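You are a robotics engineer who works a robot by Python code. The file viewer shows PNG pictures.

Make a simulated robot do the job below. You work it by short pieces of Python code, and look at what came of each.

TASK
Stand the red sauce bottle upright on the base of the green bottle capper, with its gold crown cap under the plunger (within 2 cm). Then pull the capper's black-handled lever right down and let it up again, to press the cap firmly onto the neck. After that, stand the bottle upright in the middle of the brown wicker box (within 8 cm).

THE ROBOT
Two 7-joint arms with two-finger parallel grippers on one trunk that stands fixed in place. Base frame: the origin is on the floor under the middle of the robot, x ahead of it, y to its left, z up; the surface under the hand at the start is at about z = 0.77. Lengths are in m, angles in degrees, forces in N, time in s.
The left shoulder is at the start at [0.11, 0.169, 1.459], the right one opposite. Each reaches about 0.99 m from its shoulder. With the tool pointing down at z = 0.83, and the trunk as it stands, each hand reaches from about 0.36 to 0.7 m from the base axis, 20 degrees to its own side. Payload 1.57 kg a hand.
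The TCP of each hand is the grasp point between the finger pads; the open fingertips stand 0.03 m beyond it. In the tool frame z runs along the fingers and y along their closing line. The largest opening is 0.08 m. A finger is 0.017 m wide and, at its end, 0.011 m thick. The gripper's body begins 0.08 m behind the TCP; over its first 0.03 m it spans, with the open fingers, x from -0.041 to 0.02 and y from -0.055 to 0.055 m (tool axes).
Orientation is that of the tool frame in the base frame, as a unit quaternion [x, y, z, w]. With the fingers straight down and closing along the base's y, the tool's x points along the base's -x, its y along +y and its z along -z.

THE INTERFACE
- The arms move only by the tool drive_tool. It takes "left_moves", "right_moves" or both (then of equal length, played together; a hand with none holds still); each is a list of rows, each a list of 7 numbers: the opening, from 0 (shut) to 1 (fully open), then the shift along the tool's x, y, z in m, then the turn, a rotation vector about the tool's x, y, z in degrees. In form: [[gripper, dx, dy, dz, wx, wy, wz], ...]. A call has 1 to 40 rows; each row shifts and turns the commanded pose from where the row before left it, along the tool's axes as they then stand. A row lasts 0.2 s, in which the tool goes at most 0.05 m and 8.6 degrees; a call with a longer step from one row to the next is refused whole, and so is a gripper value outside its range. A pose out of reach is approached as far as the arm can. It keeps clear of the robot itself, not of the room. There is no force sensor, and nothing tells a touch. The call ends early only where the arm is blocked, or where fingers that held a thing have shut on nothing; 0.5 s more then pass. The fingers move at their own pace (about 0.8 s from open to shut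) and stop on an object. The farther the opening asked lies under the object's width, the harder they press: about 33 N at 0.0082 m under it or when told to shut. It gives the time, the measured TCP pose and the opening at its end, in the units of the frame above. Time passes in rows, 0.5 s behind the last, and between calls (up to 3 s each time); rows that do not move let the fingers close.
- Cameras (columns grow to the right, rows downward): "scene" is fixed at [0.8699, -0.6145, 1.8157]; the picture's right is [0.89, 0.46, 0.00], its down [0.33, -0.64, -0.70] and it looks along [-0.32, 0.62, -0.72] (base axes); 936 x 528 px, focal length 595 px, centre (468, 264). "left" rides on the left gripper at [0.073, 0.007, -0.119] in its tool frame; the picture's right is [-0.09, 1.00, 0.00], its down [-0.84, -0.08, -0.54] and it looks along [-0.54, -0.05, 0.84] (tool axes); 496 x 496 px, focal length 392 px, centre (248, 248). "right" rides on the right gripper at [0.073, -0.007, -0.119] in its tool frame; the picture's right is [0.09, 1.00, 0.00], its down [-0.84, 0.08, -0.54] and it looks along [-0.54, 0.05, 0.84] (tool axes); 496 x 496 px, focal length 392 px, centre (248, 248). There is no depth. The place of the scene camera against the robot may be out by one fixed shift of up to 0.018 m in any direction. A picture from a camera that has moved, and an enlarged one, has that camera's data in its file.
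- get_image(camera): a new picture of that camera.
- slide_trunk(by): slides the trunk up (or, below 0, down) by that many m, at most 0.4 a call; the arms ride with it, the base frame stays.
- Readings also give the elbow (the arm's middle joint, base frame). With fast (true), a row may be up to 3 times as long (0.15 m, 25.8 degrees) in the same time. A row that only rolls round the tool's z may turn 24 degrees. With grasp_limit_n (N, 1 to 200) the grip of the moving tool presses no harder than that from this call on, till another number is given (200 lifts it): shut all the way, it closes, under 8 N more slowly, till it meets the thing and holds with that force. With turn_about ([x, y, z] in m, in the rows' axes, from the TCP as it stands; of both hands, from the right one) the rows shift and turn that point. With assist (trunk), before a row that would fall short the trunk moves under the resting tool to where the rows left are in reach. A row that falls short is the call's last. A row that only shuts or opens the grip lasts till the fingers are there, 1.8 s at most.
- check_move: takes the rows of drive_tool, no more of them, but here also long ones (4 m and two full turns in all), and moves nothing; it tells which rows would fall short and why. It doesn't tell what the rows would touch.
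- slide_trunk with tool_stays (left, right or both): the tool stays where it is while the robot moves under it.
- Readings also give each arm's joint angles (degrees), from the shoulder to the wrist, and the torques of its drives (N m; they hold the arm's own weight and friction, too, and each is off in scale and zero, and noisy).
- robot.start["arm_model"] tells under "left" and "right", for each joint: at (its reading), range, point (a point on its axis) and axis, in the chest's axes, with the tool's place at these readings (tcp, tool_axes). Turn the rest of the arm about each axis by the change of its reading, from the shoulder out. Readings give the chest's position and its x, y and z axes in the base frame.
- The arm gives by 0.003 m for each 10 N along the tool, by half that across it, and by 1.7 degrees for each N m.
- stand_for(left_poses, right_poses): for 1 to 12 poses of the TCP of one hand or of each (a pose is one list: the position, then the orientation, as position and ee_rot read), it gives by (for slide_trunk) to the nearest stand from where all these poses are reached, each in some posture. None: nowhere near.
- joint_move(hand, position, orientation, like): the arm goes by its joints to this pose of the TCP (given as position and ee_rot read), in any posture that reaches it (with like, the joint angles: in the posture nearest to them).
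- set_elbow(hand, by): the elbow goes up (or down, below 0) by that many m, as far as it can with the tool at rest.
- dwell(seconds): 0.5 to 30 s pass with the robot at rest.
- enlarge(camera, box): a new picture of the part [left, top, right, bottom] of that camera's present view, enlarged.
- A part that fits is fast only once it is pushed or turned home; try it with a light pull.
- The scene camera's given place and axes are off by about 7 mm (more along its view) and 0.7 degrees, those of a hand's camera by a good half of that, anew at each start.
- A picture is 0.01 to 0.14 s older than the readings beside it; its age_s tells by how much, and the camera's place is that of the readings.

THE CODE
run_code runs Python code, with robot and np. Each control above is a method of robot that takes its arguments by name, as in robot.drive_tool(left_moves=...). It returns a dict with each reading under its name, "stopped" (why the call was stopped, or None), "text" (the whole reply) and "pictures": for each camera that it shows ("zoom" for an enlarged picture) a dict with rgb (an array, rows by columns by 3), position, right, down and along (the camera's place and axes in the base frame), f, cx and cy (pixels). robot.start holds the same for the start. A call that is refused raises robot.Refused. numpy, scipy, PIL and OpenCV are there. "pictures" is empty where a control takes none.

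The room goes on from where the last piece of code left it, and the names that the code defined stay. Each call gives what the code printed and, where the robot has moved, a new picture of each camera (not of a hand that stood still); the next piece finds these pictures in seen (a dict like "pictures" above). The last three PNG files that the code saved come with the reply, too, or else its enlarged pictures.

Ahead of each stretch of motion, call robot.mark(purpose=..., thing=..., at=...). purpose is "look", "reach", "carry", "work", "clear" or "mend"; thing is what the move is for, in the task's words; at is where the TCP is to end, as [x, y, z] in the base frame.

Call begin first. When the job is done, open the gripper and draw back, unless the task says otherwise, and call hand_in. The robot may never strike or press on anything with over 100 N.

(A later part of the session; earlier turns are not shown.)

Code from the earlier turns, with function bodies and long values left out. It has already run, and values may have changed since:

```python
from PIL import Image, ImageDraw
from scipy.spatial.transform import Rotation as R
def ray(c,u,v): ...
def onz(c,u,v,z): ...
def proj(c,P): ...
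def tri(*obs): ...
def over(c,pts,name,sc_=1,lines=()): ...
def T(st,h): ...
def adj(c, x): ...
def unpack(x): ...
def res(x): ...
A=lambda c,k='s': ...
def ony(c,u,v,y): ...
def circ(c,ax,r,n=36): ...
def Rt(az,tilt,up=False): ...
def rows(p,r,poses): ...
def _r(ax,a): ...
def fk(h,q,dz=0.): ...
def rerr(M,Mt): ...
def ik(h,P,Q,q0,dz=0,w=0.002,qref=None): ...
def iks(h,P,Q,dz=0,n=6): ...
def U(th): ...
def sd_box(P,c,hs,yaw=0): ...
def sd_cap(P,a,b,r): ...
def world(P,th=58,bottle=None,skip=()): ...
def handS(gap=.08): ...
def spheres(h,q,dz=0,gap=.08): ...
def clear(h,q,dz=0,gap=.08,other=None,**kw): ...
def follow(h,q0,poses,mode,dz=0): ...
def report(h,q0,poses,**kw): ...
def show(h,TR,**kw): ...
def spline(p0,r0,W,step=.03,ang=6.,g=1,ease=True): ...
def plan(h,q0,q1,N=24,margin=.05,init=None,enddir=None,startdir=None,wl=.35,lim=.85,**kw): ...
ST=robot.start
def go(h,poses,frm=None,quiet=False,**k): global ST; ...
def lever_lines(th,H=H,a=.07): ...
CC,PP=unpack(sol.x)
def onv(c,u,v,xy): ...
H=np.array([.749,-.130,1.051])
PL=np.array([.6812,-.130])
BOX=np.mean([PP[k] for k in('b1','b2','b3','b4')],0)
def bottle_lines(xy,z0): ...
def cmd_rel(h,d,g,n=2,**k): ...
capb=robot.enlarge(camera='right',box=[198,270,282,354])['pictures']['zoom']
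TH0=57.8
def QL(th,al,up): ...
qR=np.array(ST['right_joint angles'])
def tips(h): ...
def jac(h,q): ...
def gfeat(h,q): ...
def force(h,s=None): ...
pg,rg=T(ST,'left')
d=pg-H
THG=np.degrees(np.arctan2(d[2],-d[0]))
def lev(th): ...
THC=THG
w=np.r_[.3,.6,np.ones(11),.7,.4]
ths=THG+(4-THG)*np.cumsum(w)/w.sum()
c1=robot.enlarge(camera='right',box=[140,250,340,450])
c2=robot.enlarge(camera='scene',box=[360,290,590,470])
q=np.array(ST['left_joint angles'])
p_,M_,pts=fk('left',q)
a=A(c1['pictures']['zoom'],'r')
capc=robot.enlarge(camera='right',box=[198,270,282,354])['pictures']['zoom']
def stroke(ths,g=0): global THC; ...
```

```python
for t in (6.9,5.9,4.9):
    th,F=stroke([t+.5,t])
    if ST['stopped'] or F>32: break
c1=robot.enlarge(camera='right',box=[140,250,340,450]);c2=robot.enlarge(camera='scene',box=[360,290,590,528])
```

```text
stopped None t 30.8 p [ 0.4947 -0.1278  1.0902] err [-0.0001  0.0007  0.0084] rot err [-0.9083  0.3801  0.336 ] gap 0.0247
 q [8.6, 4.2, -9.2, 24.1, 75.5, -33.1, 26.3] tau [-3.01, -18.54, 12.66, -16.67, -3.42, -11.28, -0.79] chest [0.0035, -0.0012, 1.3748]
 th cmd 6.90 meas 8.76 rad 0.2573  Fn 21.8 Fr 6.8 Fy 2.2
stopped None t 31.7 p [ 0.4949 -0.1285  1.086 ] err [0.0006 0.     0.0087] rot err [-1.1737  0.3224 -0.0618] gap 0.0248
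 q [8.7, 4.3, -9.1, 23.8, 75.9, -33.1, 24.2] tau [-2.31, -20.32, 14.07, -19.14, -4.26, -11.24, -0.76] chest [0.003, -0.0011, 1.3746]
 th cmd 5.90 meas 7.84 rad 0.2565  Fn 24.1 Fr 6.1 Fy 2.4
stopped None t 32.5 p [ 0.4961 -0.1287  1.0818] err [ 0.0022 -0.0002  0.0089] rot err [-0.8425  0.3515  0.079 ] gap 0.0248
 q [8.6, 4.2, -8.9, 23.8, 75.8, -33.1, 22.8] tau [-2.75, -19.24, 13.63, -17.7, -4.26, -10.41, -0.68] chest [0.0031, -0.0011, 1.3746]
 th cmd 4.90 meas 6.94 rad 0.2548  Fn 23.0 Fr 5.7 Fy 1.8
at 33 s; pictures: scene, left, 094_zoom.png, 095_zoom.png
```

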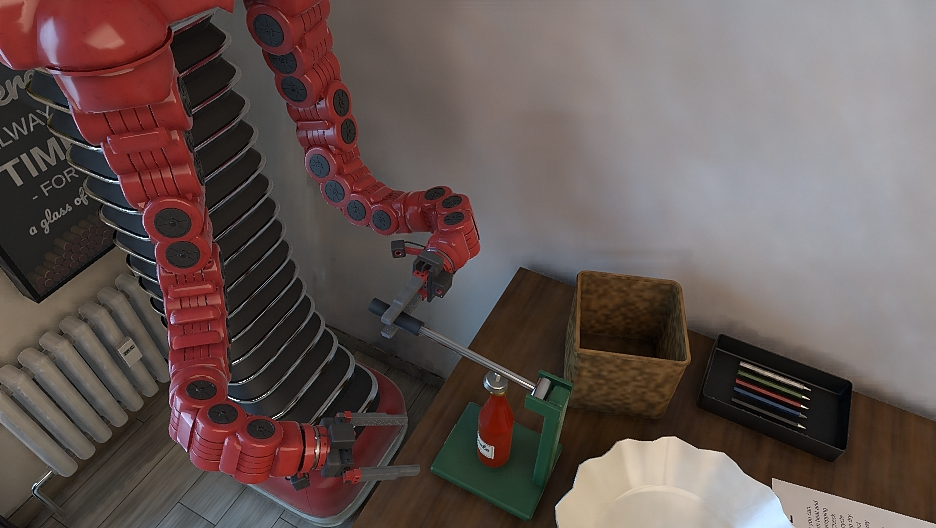

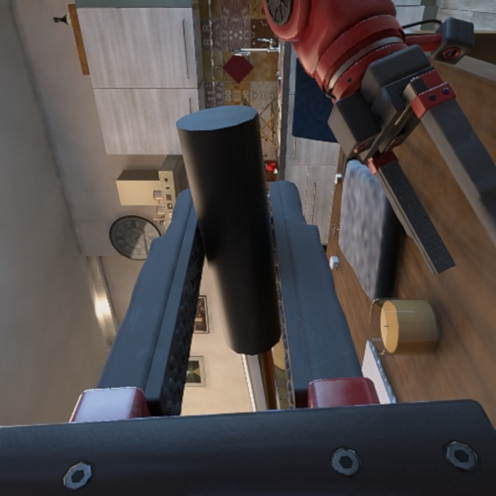

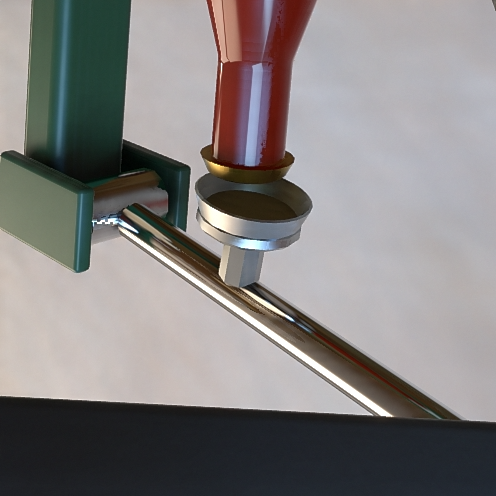

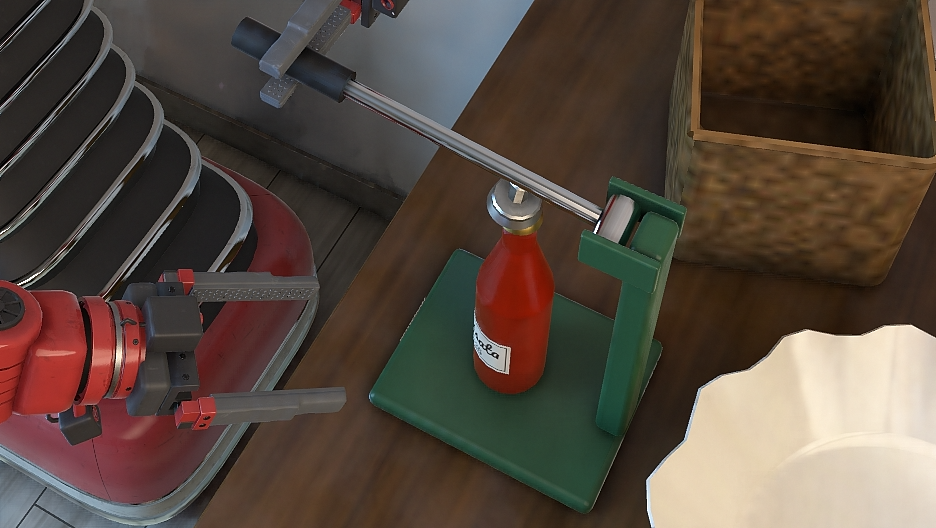

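```python
for t in (2.9,0.9,-1.1,-2.6,-3.6,-4.6):
    th,F=stroke(list(np.linspace(THC,t,4)[1:]))
    if ST['stopped'] or F>34: break
c1=robot.enlarge(camera='right',box=[140,250,340,450]);c2=robot.enlarge(camera='scene',box=[360,290,590,528])
```

```text
stopped None t 33.6 p [ 0.4927 -0.1292  1.0664] err [-0.0006 -0.0007  0.0024] rot err [-0.6801 -0.408   0.0672] gap 0.0245
 q [8.7, 4.0, -8.6, 23.3, 76.0, -33.0, 17.4] tau [-1.5, 10.43, -5.23, 3.75, 2.59, -2.18, -0.27] chest [0.0029, -0.0007, 1.3738]
 th cmd 2.90 meas 3.44 rad 0.2568  Fn -3.3 Fr 4.2 Fy -1.6
stopped None t 34.8 p [ 0.4924 -0.1277  1.0576] err [-0.0006  0.0008  0.0026] rot err [-0.5183 -0.2713  0.1401] gap 0.0245
 q [8.8, 4.0, -8.3, 22.8, 76.2, -32.9, 13.8] tau [-1.85, 10.63, -5.58, 3.8, 2.47, -2.02, -0.3] chest [0.0029, -0.0005, 1.3741]
 th cmd 0.90 meas 1.47 rad 0.2567  Fn -3.6 Fr 3.5 Fy -2.6
stopped None t 35.8 p [ 0.4917 -0.1282  1.0508] err [-0.0013  0.0003  0.0047] rot err [-0.437   0.1084 -0.0261] gap 0.0245
 q [8.8, 4.0, -8.1, 22.4, 76.5, -32.8, 10.6] tau [-2.33, 2.07, -0.05, -2.05, 0.52, -4.13, -0.51] chest [0.0025, -0.0003, 1.3743]
 th cmd -1.10 meas -0.04 rad 0.2573  Fn 3.3 Fr 4.9 Fy -1.2
stopped None t 36.9 p [ 0.492  -0.1283  1.0506] err [-0.0012  0.0002  0.0112] rot err [-0.9217  0.2282 -0.121 ] gap 0.0247
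 q [8.8, 4.1, -8.0, 22.1, 76.9, -32.7, 8.6] tau [-2.71, -25.79, 17.52, -23.13, -6.42, -8.73, -0.84] chest [0.0021, 0.0007, 1.3747]
 th cmd -2.60 meas -0.09 rad 0.2570  Fn 27.8 Fr 7.3 Fy 1.4
stopped None t 37.7 p [ 0.4922 -0.1284  1.0506] err [-0.0013  0.0001  0.0157] rot err [-1.4143  0.1752  0.1009] gap 0.0254
 q [8.9, 4.2, -8.0, 21.9, 77.2, -32.6, 6.9] tau [-2.73, -38.77, 27.0, -34.2, -10.03, -10.46, -0.82] chest [0.002, 0.0017, 1.3727]
 th cmd -3.60 meas -0.09 rad 0.2568  Fn 40.4 Fr 7.9 Fy 2.8
at 38 s; pictures: scene, left, 102_zoom.png, 103_zoom.png
```

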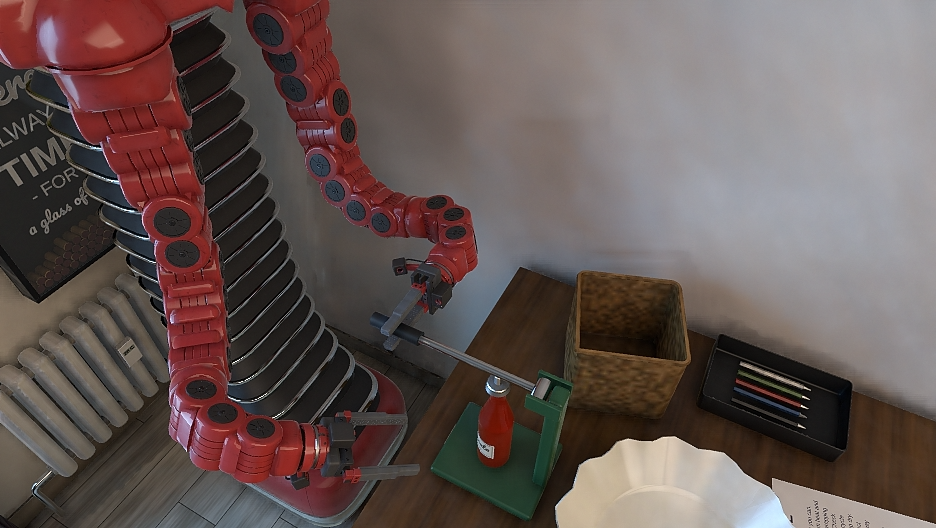

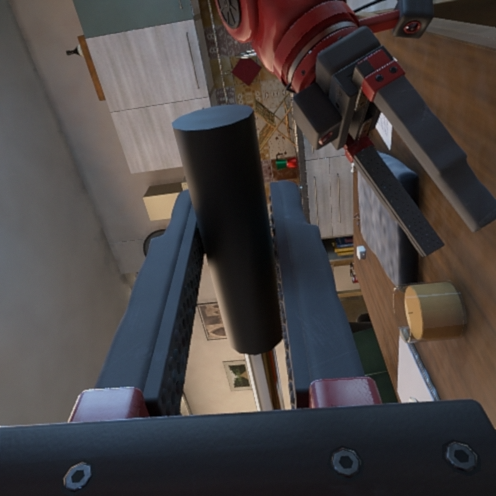

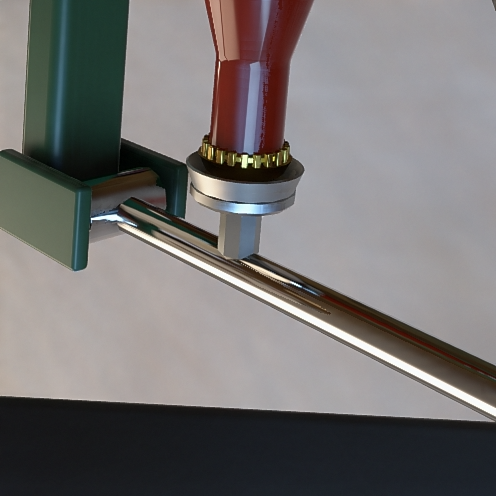

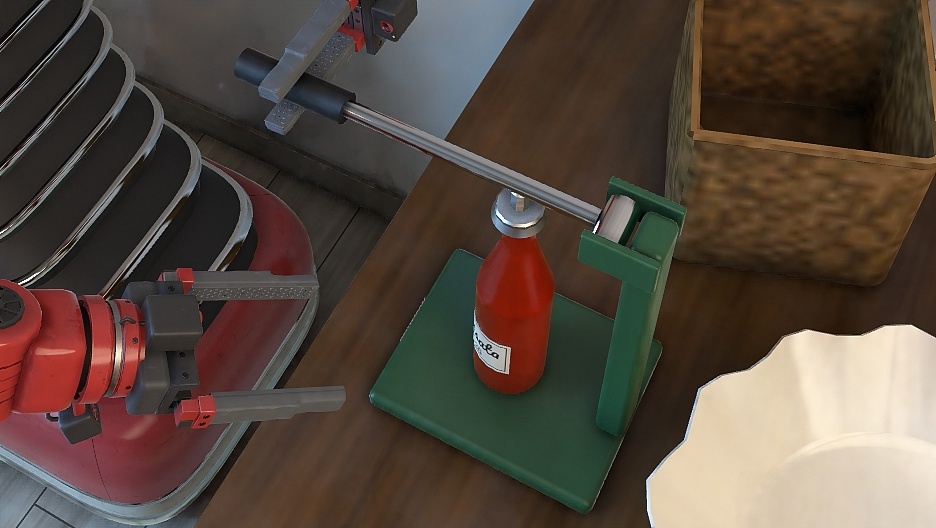

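```python
robot.mark(purpose='work',thing="capper's black-handled lever",at=list(map(float,lev(57.5)[0])))
w=np.r_[.4,.6,.8,np.ones(11),.7,.4,.2];ths=THC+(57.5-THC)*np.cumsum(w)/w.sum()
stroke(list(ths))
capd=robot.enlarge(camera='right',box=[198,255,282,339])['pictures']['zoom']
zf=robot.enlarge(camera='scene',box=[420,370,570,500])['pictures']['zoom']
over(A(capd,'r'),[],'a.png',2);over(A(zf),[],'b.png',1,bottle_lines(PL,.789))
```

```text
stopped None t 41.5 p [ 0.6085 -0.1285  1.2672] err [-0.0029  0.      0.0002] rot err [-0.2241 -0.6034 -0.2442] gap 0.0244
 q [17.2, 15.5, -16.5, 19.0, 67.8, -32.1, 91.1] tau [-0.31, 24.52, -11.2, 10.8, 4.44, 0.63, -0.01] chest [0.0053, -0.0009, 1.374]
 th cmd 57.50 meas 56.98 rad 0.2578  Fn 0.9 Fr 11.0 Fy 0.4
at 42 s; pictures: scene, left, a.png, b.png
```

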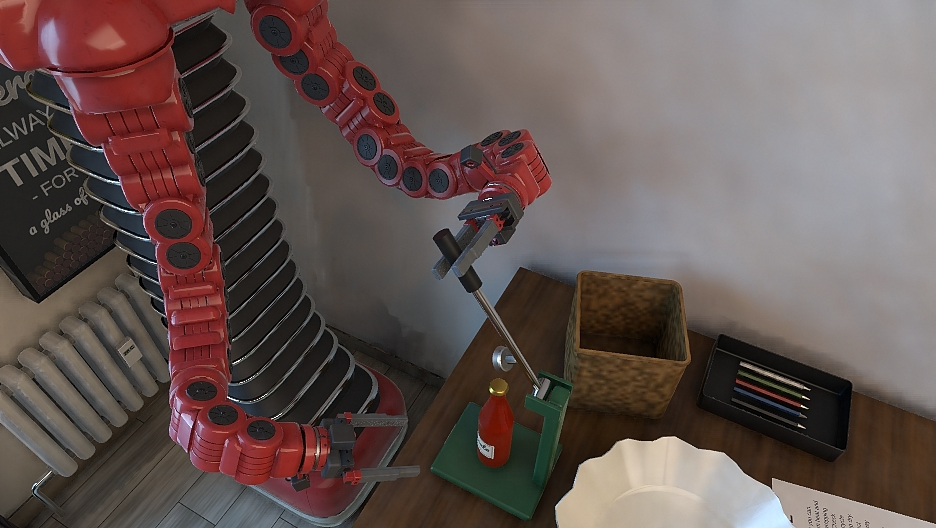

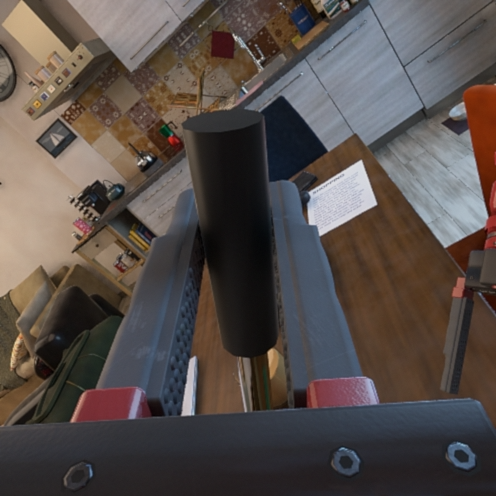

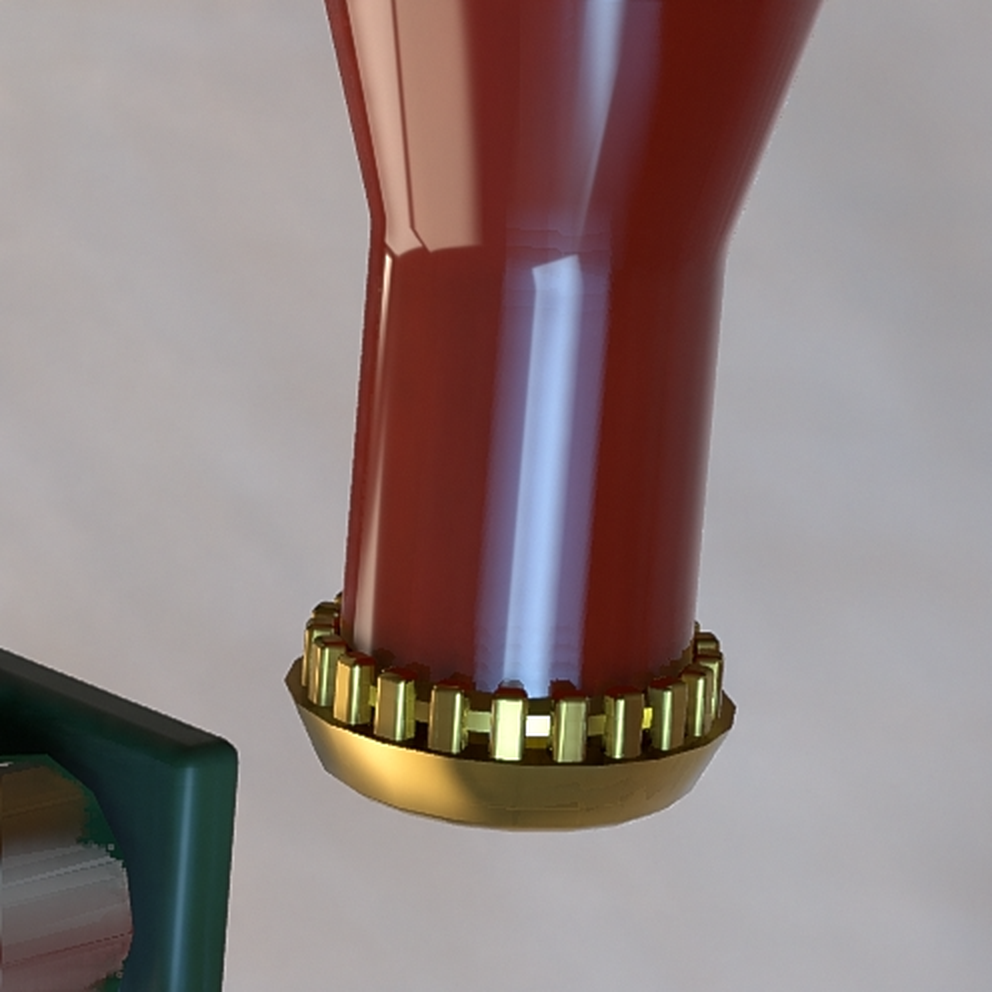

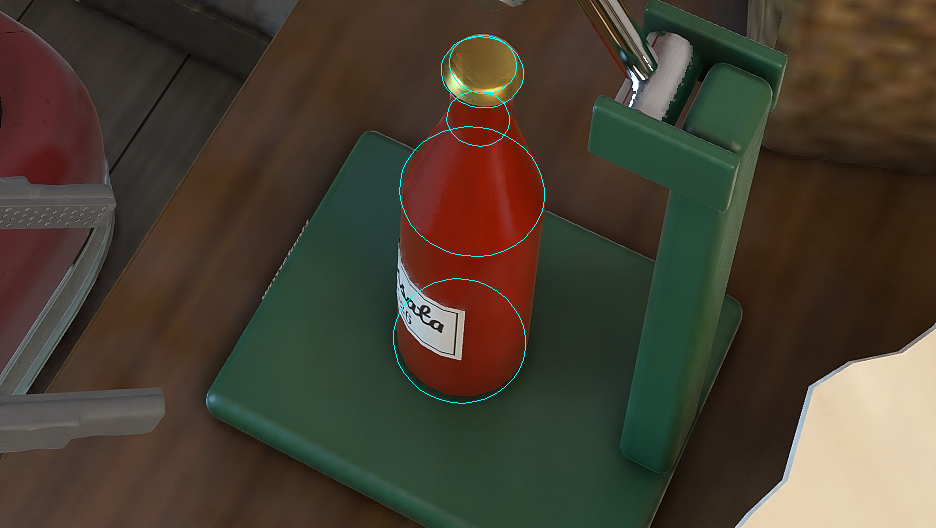

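```python
a=A(capd,'r')
cr,e=tri((a,255,348),(A(zf),483,73));print('cap rim',cr,e)
print('neck bottom',onv(a,275,117,cr),'teeth bottom',onv(a,257,318,cr))
NB=np.array([.6805,-.1295])
qL=np.array(ST['left_joint angles']);qR=np.array(ST['right_joint angles']);p,r=T(ST,'left')
kwl=dict(other=qR,bottle=np.r_[NB,.795],gap=.054)
TIL=28
QN=Rt(-55,TIL,1);zn=QN.apply([0,0,1]);PN=np.r_[NB,.9925];PREN=PN-.075*zn
out=spline(p,r,[(p+[0,.03,0],r),(p+[.002,.065,-.015],r),(np.array([.622,-.05,1.16]),Rt(-73,14,1)*R.from_euler('z',-16,degrees=True)),(PN-.11*zn+[0,0,.015],QN),(PREN,QN)],step=.028,g=.68)
print([round(np.degrees((r.inv()*Rt(-90,0,1)*R.from_euler('z',s,degrees=True)).magnitude()),1) for s in(-32,32)])
print(np.array([s[1] for s in out]))
report('left',qL,out[4:],**kwl)
for azb in(-15,-22):
    QX=Rt(azb,TIL,1);PX=np.r_[BOX[:2],.98]
    inn=spline(PREN,QN,[(PN,QN)])
    car=spline(PN,QN,[(PN+[-.002,.004,.014],QN),(PN+[-.018,.05,.028],QN),([.66,-.03,1.11],Rt(-47,TIL,1)),([.70,.02,1.205],Rt(-36,TIL,1)),([.77,.10,1.225],Rt(azb-4,TIL,1)),(np.r_[BOX[:2],1.205],QX)],step=.026,ang=5)
    dn=spline(np.r_[BOX[:2],1.205],QX,[(PX,QX)])
    print('az',azb,len(car))
    for m in(0,1,3):
        q=qL;s=''
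        for sg,gp in((out,.054),(inn,.054),(car,.026),(dn,.06)):
            Qs,e=follow('left',q,sg,m);q=Qs[-1];D=clear('left',Qs,other=qR,gap=gp)
            print('  ',m,'%.4f'%e,np.round(q),'j7max',Qs[:,6].max().round(),{k:round(float(v.min()),3) for k,v in D.items() if v.min()<.06})
    bs=np.array([[P+[0,0,dz_] for dz_ in(-.19,-.15,-.11,-.07,-.03,.015)] for g,P,Q in car+dn]);D=world(bs);print({k:round(float((v-np.array([.033,.03,.03,.03,.02,.02])).min()),3) for k,v in D.items()})
    allp=out[1::2]+[out[-1],inn[-1]]+car[1::2]+[car[-1],dn[len(dn)//2],dn[-1]]
    print(len(allp),robot.check_move(left_moves=rows(p,r,allp))['text'])
```

```text
cap rim [ 0.6806 -0.1295  1.0124] [0.0014, 0.0014]
neck bottom [ 0.6797 -0.1287  0.9798] teeth bottom [ 0.6797 -0.1287  1.0088]
[np.float64(65.2), np.float64(1.3)]
[[ 0.6084 -0.1195  1.268 ]
 [ 0.6084 -0.1013  1.2677]
 [ 0.6095 -0.0756  1.2589]
 [ 0.6117 -0.0521  1.2453]
 [ 0.6147 -0.0365  1.2337]
 [ 0.6168 -0.0317  1.2274]
 [ 0.6186 -0.0308  1.2226]
 [ 0.6201 -0.0321  1.2181]
 [ 0.6214 -0.0347  1.2135]
 [ 0.6224 -0.0382  1.208 ]
 [ 0.6232 -0.0422  1.2011]
 [ 0.6236 -0.0462  1.1916]
 [ 0.6232 -0.0494  1.178 ]
 [ 0.622  -0.05    1.1595]
 [ 0.6201 -0.0477  1.1389]
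 [ 0.6187 -0.0449  1.1177]
 [ 0.6187 -0.0433  1.0947]
 [ 0.6221 -0.0465  1.0684]
 [ 0.6309 -0.0584  1.0458]
 [ 0.6386 -0.0695  1.0334]
 [ 0.6425 -0.0753  1.0277]]
0 err 0.0000 [ -4.   7.  -2.  26.  41. -27. 140.] {'wall': 0.057, 'rod': 0.051, 'handle': 0.05, 'plunger': 0.056, 'column': 0.062, 'bottle': 0.032}
1 err 0.0000 [  4.   6. -13.  26.  24. -29. 129.] {'wall': 0.057, 'rod': 0.051, 'handle': 0.05, 'plunger': 0.056, 'column': 0.062, 'bottle': 0.032}
2 err 0.0000 [  1.   7.  -8.  26.  32. -28. 134.] {'wall': 0.057, 'rod': 0.051, 'handle': 0.05, 'plunger': 0.056, 'column': 0.062, 'bottle': 0.032}
3 err 0.0000 [ -6.   7.   0.  26.  44. -26. 141.] {'wall': 0.054, 'rod': 0.051, 'handle': 0.05, 'plunger': 0.056, 'column': 0.062, 'bottle': 0.032}
az -15 21
   0 0.0000 [ -4.   7.  -2.  26.  41. -27. 140.] j7max 146.0 {'wall': 0.057, 'rod': 0.043, 'handle': 0.005, 'plunger': 0.056}
   0 0.0000 [-10.  10.  -2.  21.  39. -22. 135.] j7max 139.0 {'rod': 0.056, 'plunger': 0.04, 'column': 0.008}
   0 0.0000 [  5.  18.   2.  22.  22. -28. 168.] j7max 172.0 {'rod': 0.049, 'plunger': 0.044, 'column': 0.021}
   0 0.0000 [  4.  13.   1.  16.  29. -15. 151.] j7max 168.0 {'box': 0.02}
   1 0.0000 [  4.   6. -13.  26.  24. -29. 129.] j7max 143.0 {'wall': 0.057, 'rod': 0.043, 'handle': 0.005, 'plunger': 0.056}
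   1 0.0000 [  2.   9. -13.  20.  24. -23. 127.] j7max 129.0 {'rod': 0.056, 'plunger': 0.04, 'column': 0.008}
   1 0.0000 [ 17.  18. -11.  22.   5. -28. 161.] j7max 162.0 {'rod': 0.049, 'plunger': 0.044, 'column': 0.021}
   1 0.0000 [ 19.  13. -10.  15.  16. -15. 145.] j7max 161.0 {'box': 0.02}
   3 0.0000 [ -6.   7.   1.  26.  44. -26. 141.] j7max 152.0 {'wall': 0.053, 'rod': 0.043, 'handle': 0.005, 'plunger': 0.056}
   3 0.0000 [ -9.  10.  -3.  21.  38. -22. 134.] j7max 141.0 {'rod': 0.056, 'plunger': 0.04, 'column': 0.008}
   3 0.0000 [ 10.  18.  -4.  22.  14. -28. 165.] j7max 169.0 {'rod': 0.049, 'plunger': 0.044, 'column': 0.02}
   3 0.0000 [ 11.  13.  -4.  16.  22. -15. 148.] j7max 165.0 {'box': 0.02}
{'table': -0.014, 'wall': 0.165, 'rod': 0.047, 'handle': 0.1, 'plunger': 0.028, 'column': 0.029, 'base': -0.012, 'box': -0.023, 'bowl': 0.107}
25 every row is in reach
az -22 21
   0 0.0000 [ -4.   7.  -2.  26.  41. -27. 140.] j7max 146.0 {'wall': 0.057, 'rod': 0.043, 'handle': 0.005, 'plunger': 0.056}
   0 0.0000 [-10.  10.  -2.  21.  39. -22. 135.] j7max 139.0 {'rod': 0.056, 'plunger': 0.04, 'column': 0.008}
   0 0.0000 [  9.  18.   1.  21.  29. -28. 160.] j7max 167.0 {'rod': 0.049, 'plunger': 0.044, 'column': 0.021}
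   0 0.0000 [ 10.  14.  -0.  14.  38. -16. 136.] j7max 160.0 {'box': 0.02}
   1 0.0000 [  4.   6. -13.  26.  24. -29. 129.] j7max 143.0 {'wall': 0.057, 'rod': 0.043, 'handle': 0.005, 'plunger': 0.056}
   1 0.0000 [  2.   9. -13.  20.  24. -23. 127.] j7max 129.0 {'rod': 0.056, 'plunger': 0.04, 'column': 0.008}
   1 0.0000 [ 21.  18. -12.  21.  14. -28. 155.] j7max 157.0 {'rod': 0.049, 'plunger': 0.044, 'column': 0.021}
   1 0.0000 [ 23.  14. -10.  14.  26. -16. 133.] j7max 154.0 {'box': 0.02}
   3 0.0000 [ -6.   7.   1.  26.  44. -26. 141.] j7max 152.0 {'wall': 0.053, 'rod': 0.043, 'handle': 0.005, 'plunger': 0.056}
   3 0.0000 [ -9.  10.  -3.  21.  38. -22. 134.] j7max 141.0 {'rod': 0.056, 'plunger': 0.04, 'column': 0.008}
   3 0.0000 [ 13.  18.  -3.  21.  25. -28. 159.] j7max 167.0 {'rod': 0.049, 'plunger': 0.044, 'column': 0.02}
   3 0.0000 [ 13.  14.  -3.  14.  34. -16. 135.] j7max 158.0 {'box': 0.02}
{'table': -0.014, 'wall': 0.165, 'rod': 0.047, 'handle': 0.1, 'plunger': 0.028, 'column': 0.029, 'base': -0.012, 'box': -0.023, 'bowl': 0.107}
25 every row is in reach
at 42 s; pictures: scene
```

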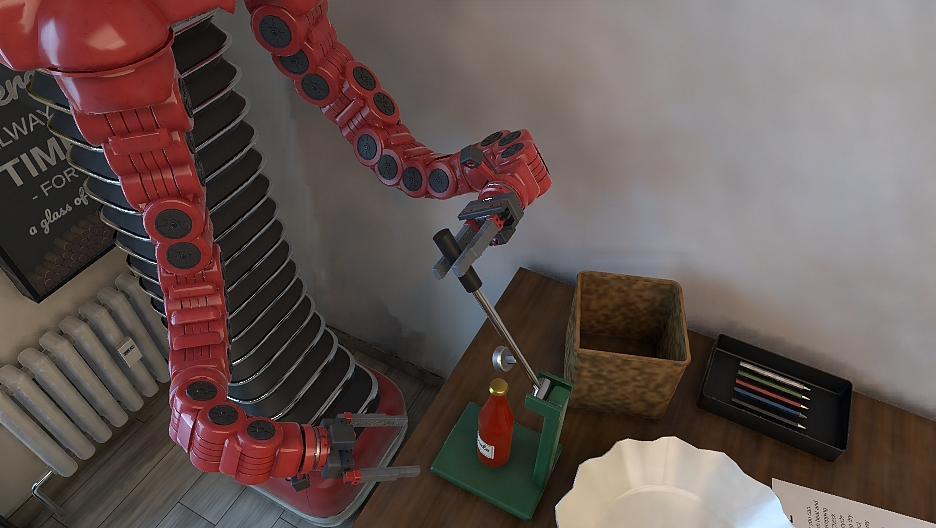

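```python
PN=np.r_[NB,.9915];PREN=PN-.07*zn;G=.62
pc,rc_=lev(THC)
out=spline(pc,rc_,[(pc+[0,.03,0],rc_),(pc+[.001,.06,-.014],rc_),(np.array([.618,-.046,1.16]),Rt(-73,14,1)*R.from_euler('z',16,degrees=True)),(PN-.10*zn+[0,0,.016],QN),(PREN,QN)],step=.028,g=G)
print(np.array([s[1] for s in out]))
kwl['gap']=.05
Qs,e=follow('left',qL,out,0);D=clear('left',Qs,**kwl);print(e,{k:np.round(v.min(-1),3) for k,v in D.items() if v.min()<.06})
cm=robot.check_move(left_moves=rows(pc,rc_,out))['text'];print(cm)
assert cm.startswith('every') and e<.002 and min(v[3:].min() for v in D.values())>.02
robot.mark(purpose='clear',thing="capper's black-handled lever",at=list(map(float,pc)))
go('left',[(G,pc,rc_)],frm=(pc,rc_))
robot.mark(purpose='reach',thing='red sauce bottle',at=list(map(float,PN)))
go('left',out,frm=(pc,rc_))
l2=robot.get_image(camera='left')['pictures']['left']
over(A(l2,'l'),[PN],'a.png',2,lever_lines(TH0,H)+bottle_lines(NB,.789))
r5=robot.get_image(camera='right')['pictures']['right']
over(A(r5,'r'),[PN]+tips('left'),'b.png',2,lever_lines(TH0,H))
```

```text
[[ 0.6114 -0.1196  1.2677]
 [ 0.6114 -0.1014  1.2674]
 [ 0.612  -0.0761  1.2581]
 [ 0.6134 -0.0558  1.2403]
 [ 0.6152 -0.046   1.2184]
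 [ 0.6164 -0.0441  1.2007]
 [ 0.6173 -0.0446  1.185 ]
 [ 0.6178 -0.0456  1.1701]
 [ 0.618  -0.046   1.1556]
 [ 0.6179 -0.0456  1.1412]
 [ 0.6178 -0.0447  1.1263]
 [ 0.6182 -0.0441  1.1102]
 [ 0.62   -0.0451  1.0912]
 [ 0.6254 -0.0513  1.0666]
 [ 0.6345 -0.0637  1.0443]
 [ 0.6415 -0.0738  1.0308]
 [ 0.645  -0.0789  1.0244]]
2.04386544510444e-05 {'rod': array([0.042, 0.041, 0.041, 0.043, 0.046, 0.049, 0.051, 0.053, 0.057,
       0.063, 0.07 , 0.078, 0.085, 0.089, 0.084, 0.078, 0.075]), 'handle': array([0.007, 0.006, 0.016, 0.031, 0.04 , 0.046, 0.054, 0.065, 0.078,
       0.093, 0.108, 0.122, 0.13 , 0.122, 0.114, 0.11 , 0.108]), 'plunger': array([0.153, 0.154, 0.149, 0.139, 0.125, 0.108, 0.093, 0.079, 0.069,
       0.061, 0.057, 0.056, 0.058, 0.061, 0.062, 0.064, 0.065]), 'column': array([0.215, 0.222, 0.22 , 0.206, 0.187, 0.17 , 0.155, 0.141, 0.13 ,
       0.12 , 0.112, 0.106, 0.099, 0.089, 0.075, 0.064, 0.059]), 'bottle': array([0.225, 0.233, 0.229, 0.216, 0.199, 0.183, 0.169, 0.156, 0.143,
       0.13 , 0.117, 0.104, 0.089, 0.07 , 0.047, 0.033, 0.026])}
every row is in reach
stopped None t 43.4 p [ 0.6066 -0.1271  1.2715] err [-0.0048  0.0014  0.0045] rot err [-0.7275 -0.8239 -0.1529] gap 0.0495
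 q [17.3, 15.4, -16.7, 19.1, 67.9, -32.1, 91.4] tau [1.08, 15.52, -4.38, 2.51, 2.15, 0.5, 0.11] chest [0.0035, -0.0017, 1.3737]
stopped None t 47.3 p [ 0.6441 -0.0801  1.0287] err [-0.0009 -0.0012  0.0043] rot err [-0.3819 -0.5931  0.0499] gap 0.0495
 q [-3.4, 6.8, -3.6, 26.5, 38.0, -27.0, 138.2] tau [0.12, 14.85, -1.29, 4.14, 1.32, 0.33, 0.08] chest [0.0032, -0.0018, 1.3735]
at 47 s; pictures: scene, left, a.png, b.png
```

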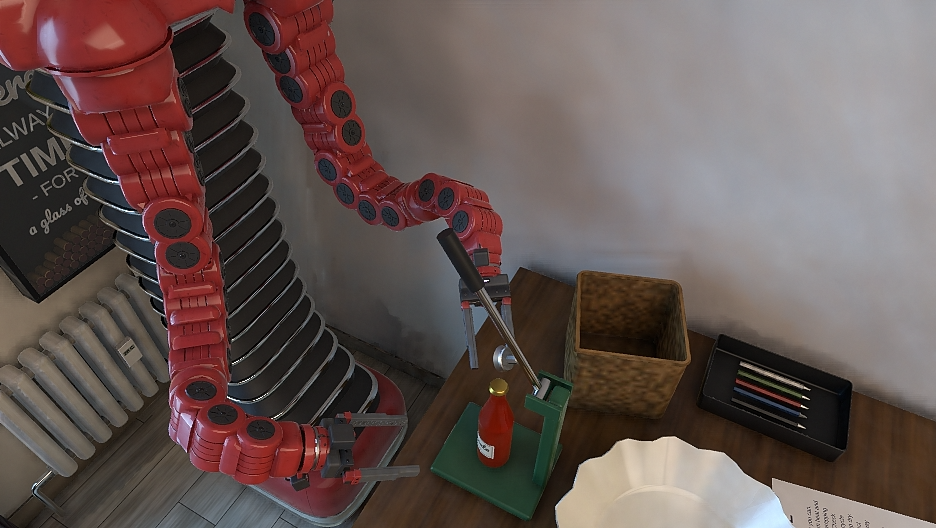

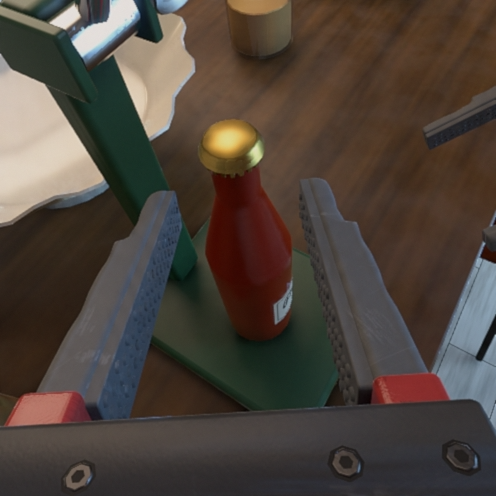

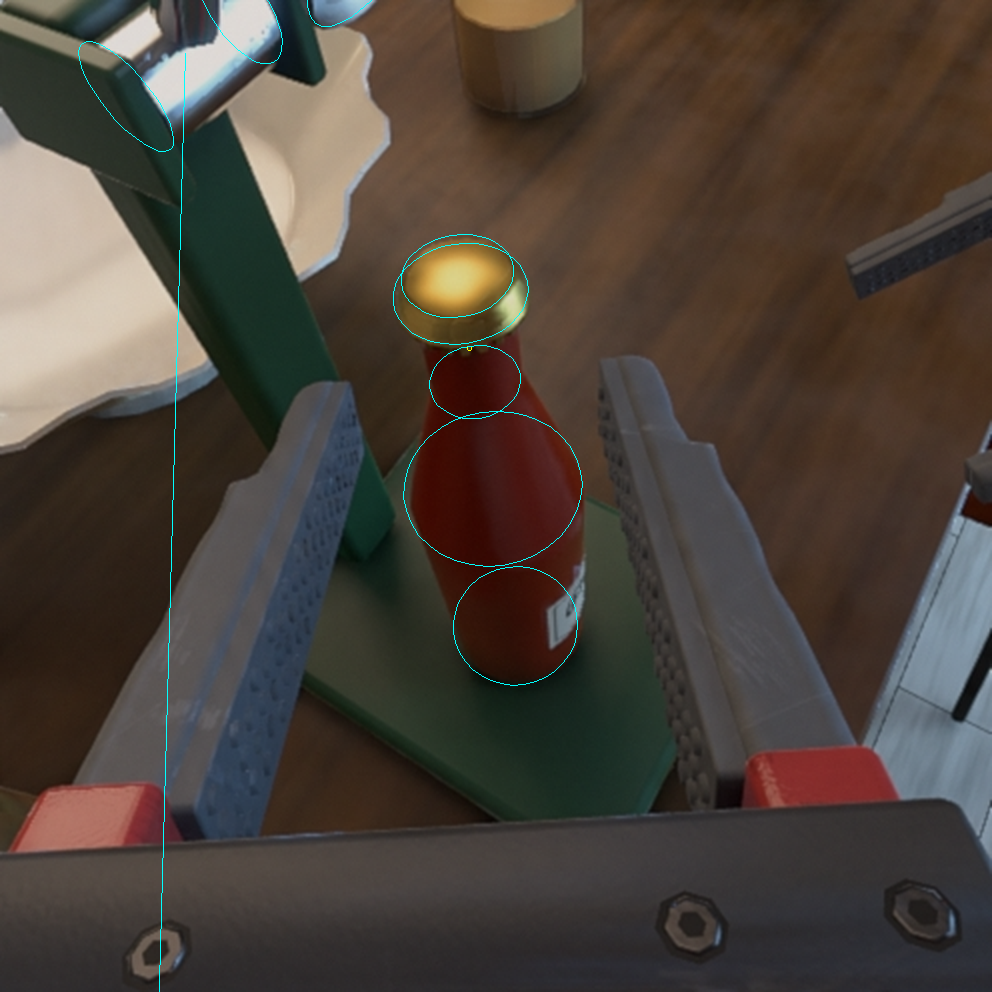

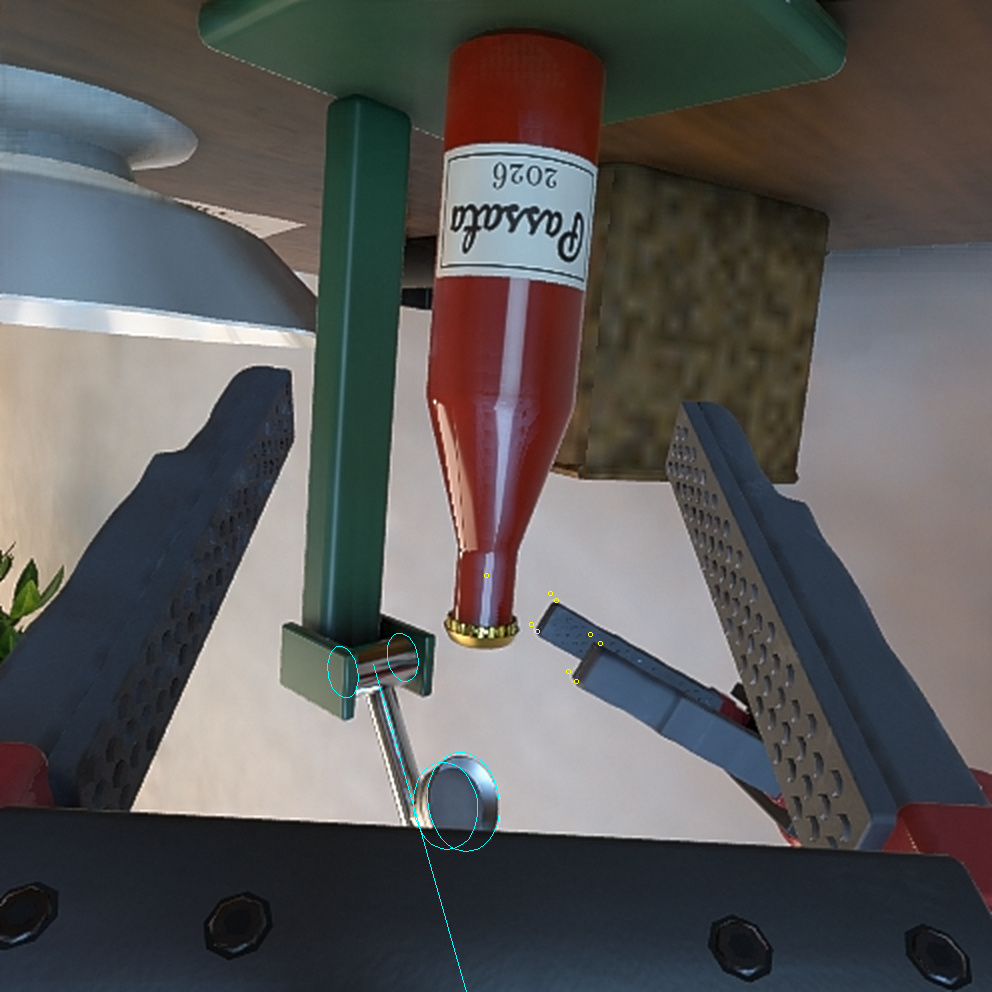

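```python
PN=np.r_[NB,.9905]
p,r=T(ST,'left')
seg=spline(p,r,[(PN,QN)],step=.02,g=G)
go('left',seg)
c1=robot.enlarge(camera='right',box=[170,220,330,380])
```

```text
stopped None t 48.9 p [ 0.6802 -0.1292  0.9893] err [-0.0003  0.0003 -0.0012] rot err [ 0.0007 -0.3266 -0.063 ] gap 0.0495
 q [-8.0, 9.6, -4.2, 20.7, 36.1, -22.1, 132.9] tau [0.02, 17.23, -1.6, 4.55, 1.22, 0.35, 0.09] chest [0.0033, -0.0019, 1.3735]
at 49 s; pictures: scene, left, 119_zoom.png
```

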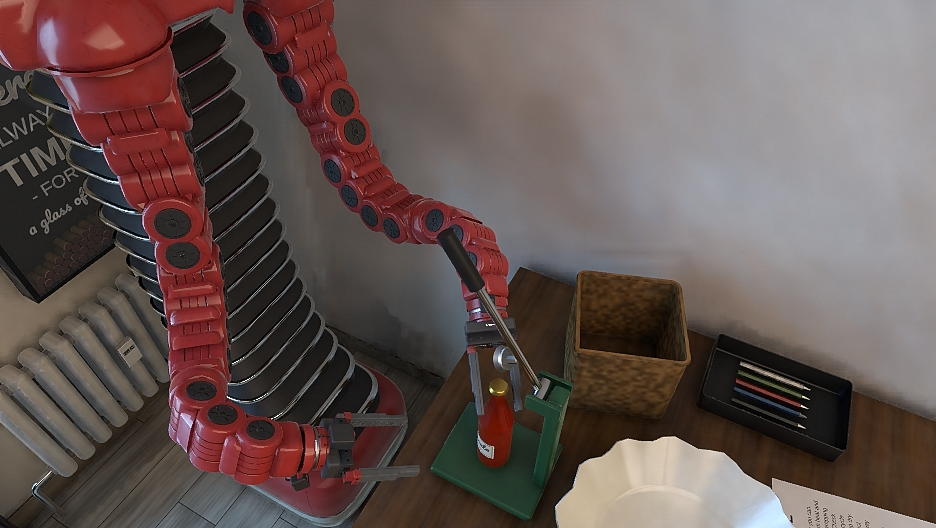

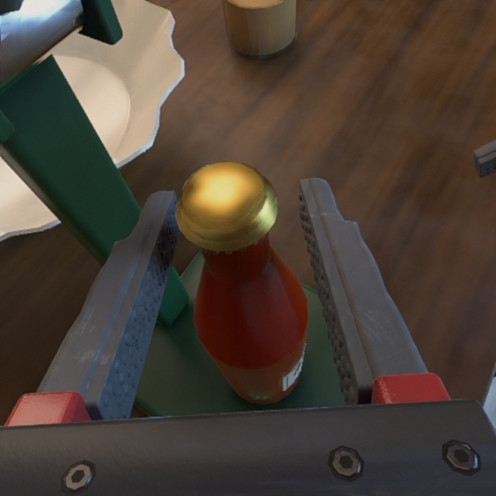

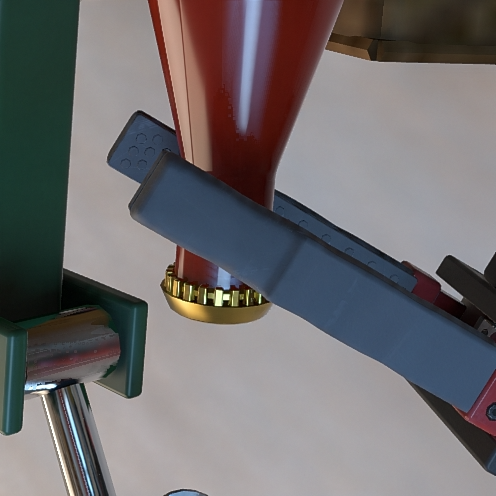

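```python
l3=seen['left'];p,r=T(ST,'left')
cp=onz(A(l3,'l'),227,209,1.012);d=r.inv().apply(np.r_[cp[:2],p[2]]-p);print(cp,d)
tgt=p+r.apply([0,np.clip(d[1],-.002,.002),0])+[0,0,.0015]
go('left',[(.5,tgt,r),(0,tgt,r)]);print(force('left'))
c1=robot.enlarge(camera='right',box=[170,220,330,380]);l4=robot.get_image(camera='left')['pictures']['left']
over(c1['pictures']['zoom'],[],'a.png');over(l4,[],'b.png')
p,r=T(ST,'left');PN2=p.copy();RN2=r
yaw=lambda a:R.from_euler('z',a+55,degrees=True)*RN2
BX=np.array([BOX[0]-.002,BOX[1]])
car=spline(p,r,[(p+[-.001,.002,.014],r),(p+[-.018,.05,.032],r),([.657,-.035,1.11],yaw(-48)),([.69,.01,1.205],yaw(-38)),([.765,.095,1.228],yaw(-27)),(np.r_[BX,1.205],yaw(-22))],step=.022,ang=4,g=0)
print(np.array([s[1] for s in car]))
report('left',ST['left_joint angles'],car,other=qR,gap=.026)
bs=np.array([[P+[0,0,dz_] for dz_ in(-.19,-.15,-.11,-.07,-.03,.015)] for g,P,Q in car]);D=world(bs);print({k:round(float((v-np.array([.033,.03,.03,.03,.02,.02])).min()),3) for k,v in D.items()})
print(robot.check_move(left_moves=rows(p,r,car+[(0,np.r_[BX,.965],yaw(-22))]))['text'])
```

```text
[ 0.6787 -0.1292  1.012 ] [-0.0004  0.0013 -0.0008]
stopped None t 49.5 p [ 0.6792 -0.1294  0.991 ] err [0.     0.0005 0.0002] rot err [ 0.0869 -0.0455  0.0526] gap 0.0248
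 q [-8.2, 9.5, -4.2, 20.9, 35.6, -22.2, 133.5] tau [-0.88, 16.39, -2.38, 3.85, 1.46, -0.1, 0.15] chest [0.0035, -0.0018, 1.3735]
[ 0.5253 -3.2856 -0.4754]
[[ 0.6789 -0.1289  0.998 ]
 [ 0.6767 -0.1236  1.0105]
 [ 0.67   -0.1051  1.0177]
 [ 0.6631 -0.0853  1.0213]
 [ 0.6574 -0.067   1.0299]
 [ 0.6542 -0.0539  1.0461]
 [ 0.6536 -0.0458  1.0656]
 [ 0.6545 -0.0404  1.0861]
 [ 0.6566 -0.0358  1.1067]
 [ 0.6595 -0.0306  1.127 ]
 [ 0.6635 -0.0244  1.1469]
 [ 0.6688 -0.0167  1.1659]
 [ 0.6759 -0.0073  1.1835]
 [ 0.685   0.004   1.1989]
 [ 0.6962  0.0172  1.2111]
 [ 0.7089  0.0317  1.2199]
 [ 0.7224  0.0469  1.2257]
 [ 0.7364  0.0625  1.2288]
 [ 0.7505  0.0784  1.2296]
 [ 0.7644  0.0943  1.2281]
 [ 0.7779  0.1101  1.2244]
 [ 0.7911  0.1258  1.219 ]
 [ 0.8039  0.1414  1.2123]
 [ 0.8123  0.1517  1.2074]
 [ 0.8165  0.1568  1.205 ]]
0 err 0.0000 [ 11.  18.  -1.  21.  26. -28. 159.] {'wall': 0.062, 'rod': 0.05, 'plunger': 0.043, 'column': 0.021}
1 err 0.0000 [ 12.  18.  -2.  21.  25. -28. 159.] {'wall': 0.062, 'rod': 0.05, 'plunger': 0.043, 'column': 0.021}
2 err 0.0000 [ 10.  18.  -1.  21.  27. -28. 160.] {'wall': 0.061, 'rod': 0.05, 'plunger': 0.043, 'column': 0.021}
3 err 0.0000 [ 13.  18.  -3.  21.  25. -28. 159.] {'wall': 0.063, 'rod': 0.05, 'plunger': 0.043, 'column': 0.021}
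{'table': 0.004, 'wall': 0.165, 'rod': 0.047, 'handle': 0.093, 'plunger': 0.028, 'column': 0.029, 'base': -0.015, 'box': 0.032, 'bowl': 0.108}
every row is in reach
at 50 s; pictures: scene, left, a.png, b.png
```

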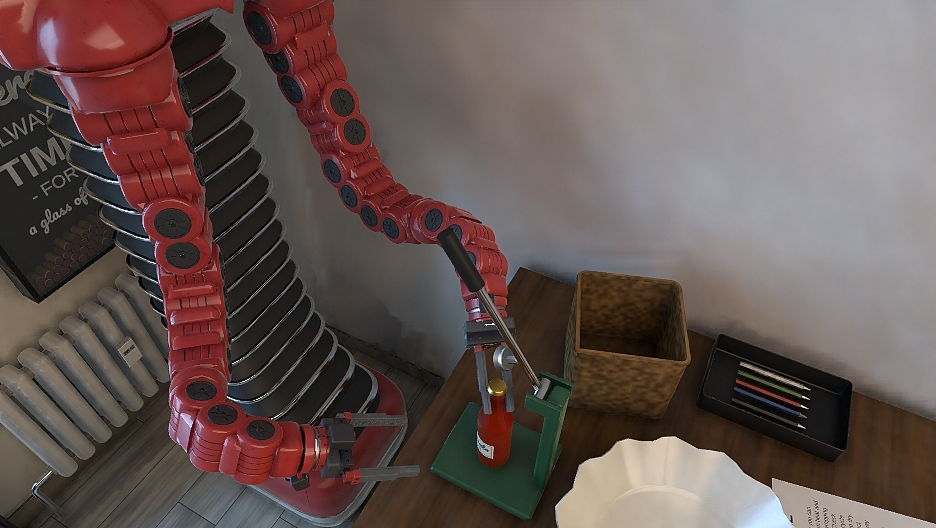

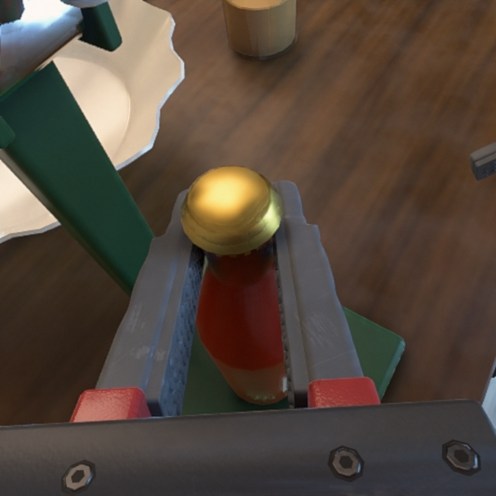

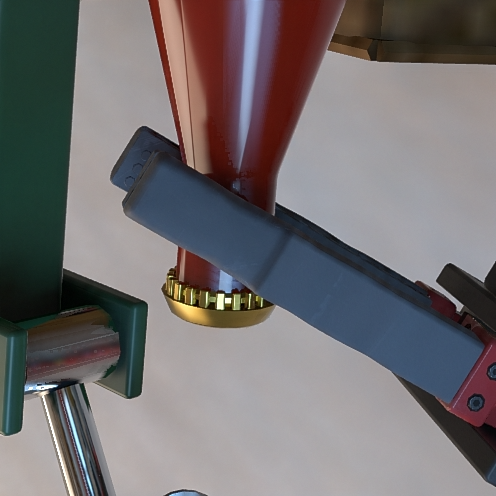

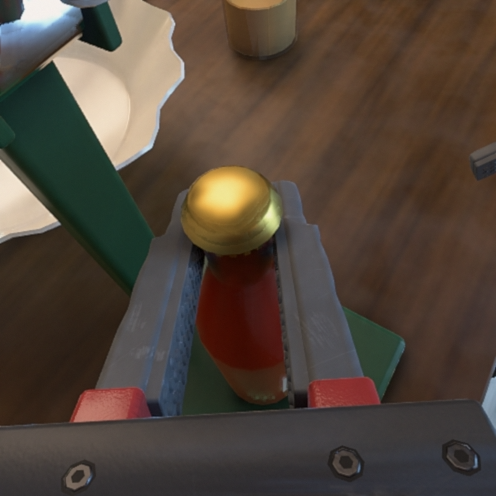

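```python
robot.mark(purpose='carry',thing='red sauce bottle',at=[float(BX[0]),float(BX[1]),.98])
go('left',car);print(force('left'))
p,r=T(ST,'left');l5=robot.get_image(camera='left')['pictures']['left']
rim=[[PP[k] for k in('b1','b2','b3','b4','b1')]]
over(A(l5,'l'),[np.r_[BOX[:2],.78]],'a.png',2,rim+bottle_lines(p[:2],p[2]-.202))
zg_=robot.enlarge(camera='scene',box=[500,170,760,430])['pictures']['zoom']
over(A(zg_),[np.r_[BOX[:2],.78]],'b.png',1,rim+bottle_lines(p[:2],p[2]-.202))
```

```text
stopped None t 55.6 p [0.8164 0.1568 1.2048] err [-0.0001  0.     -0.0002] rot err [-0.4399 -0.0319  0.0218] gap 0.0248
 q [10.9, 18.2, -0.6, 21.8, 27.6, -28.1, 160.2] tau [-0.38, 34.94, -1.65, 13.58, 1.31, 4.58, 0.17] chest [0.0046, 0.0005, 1.3738]
[-0.5959 -0.8799  6.0748]
at 56 s; pictures: scene, left, a.png, b.png
```

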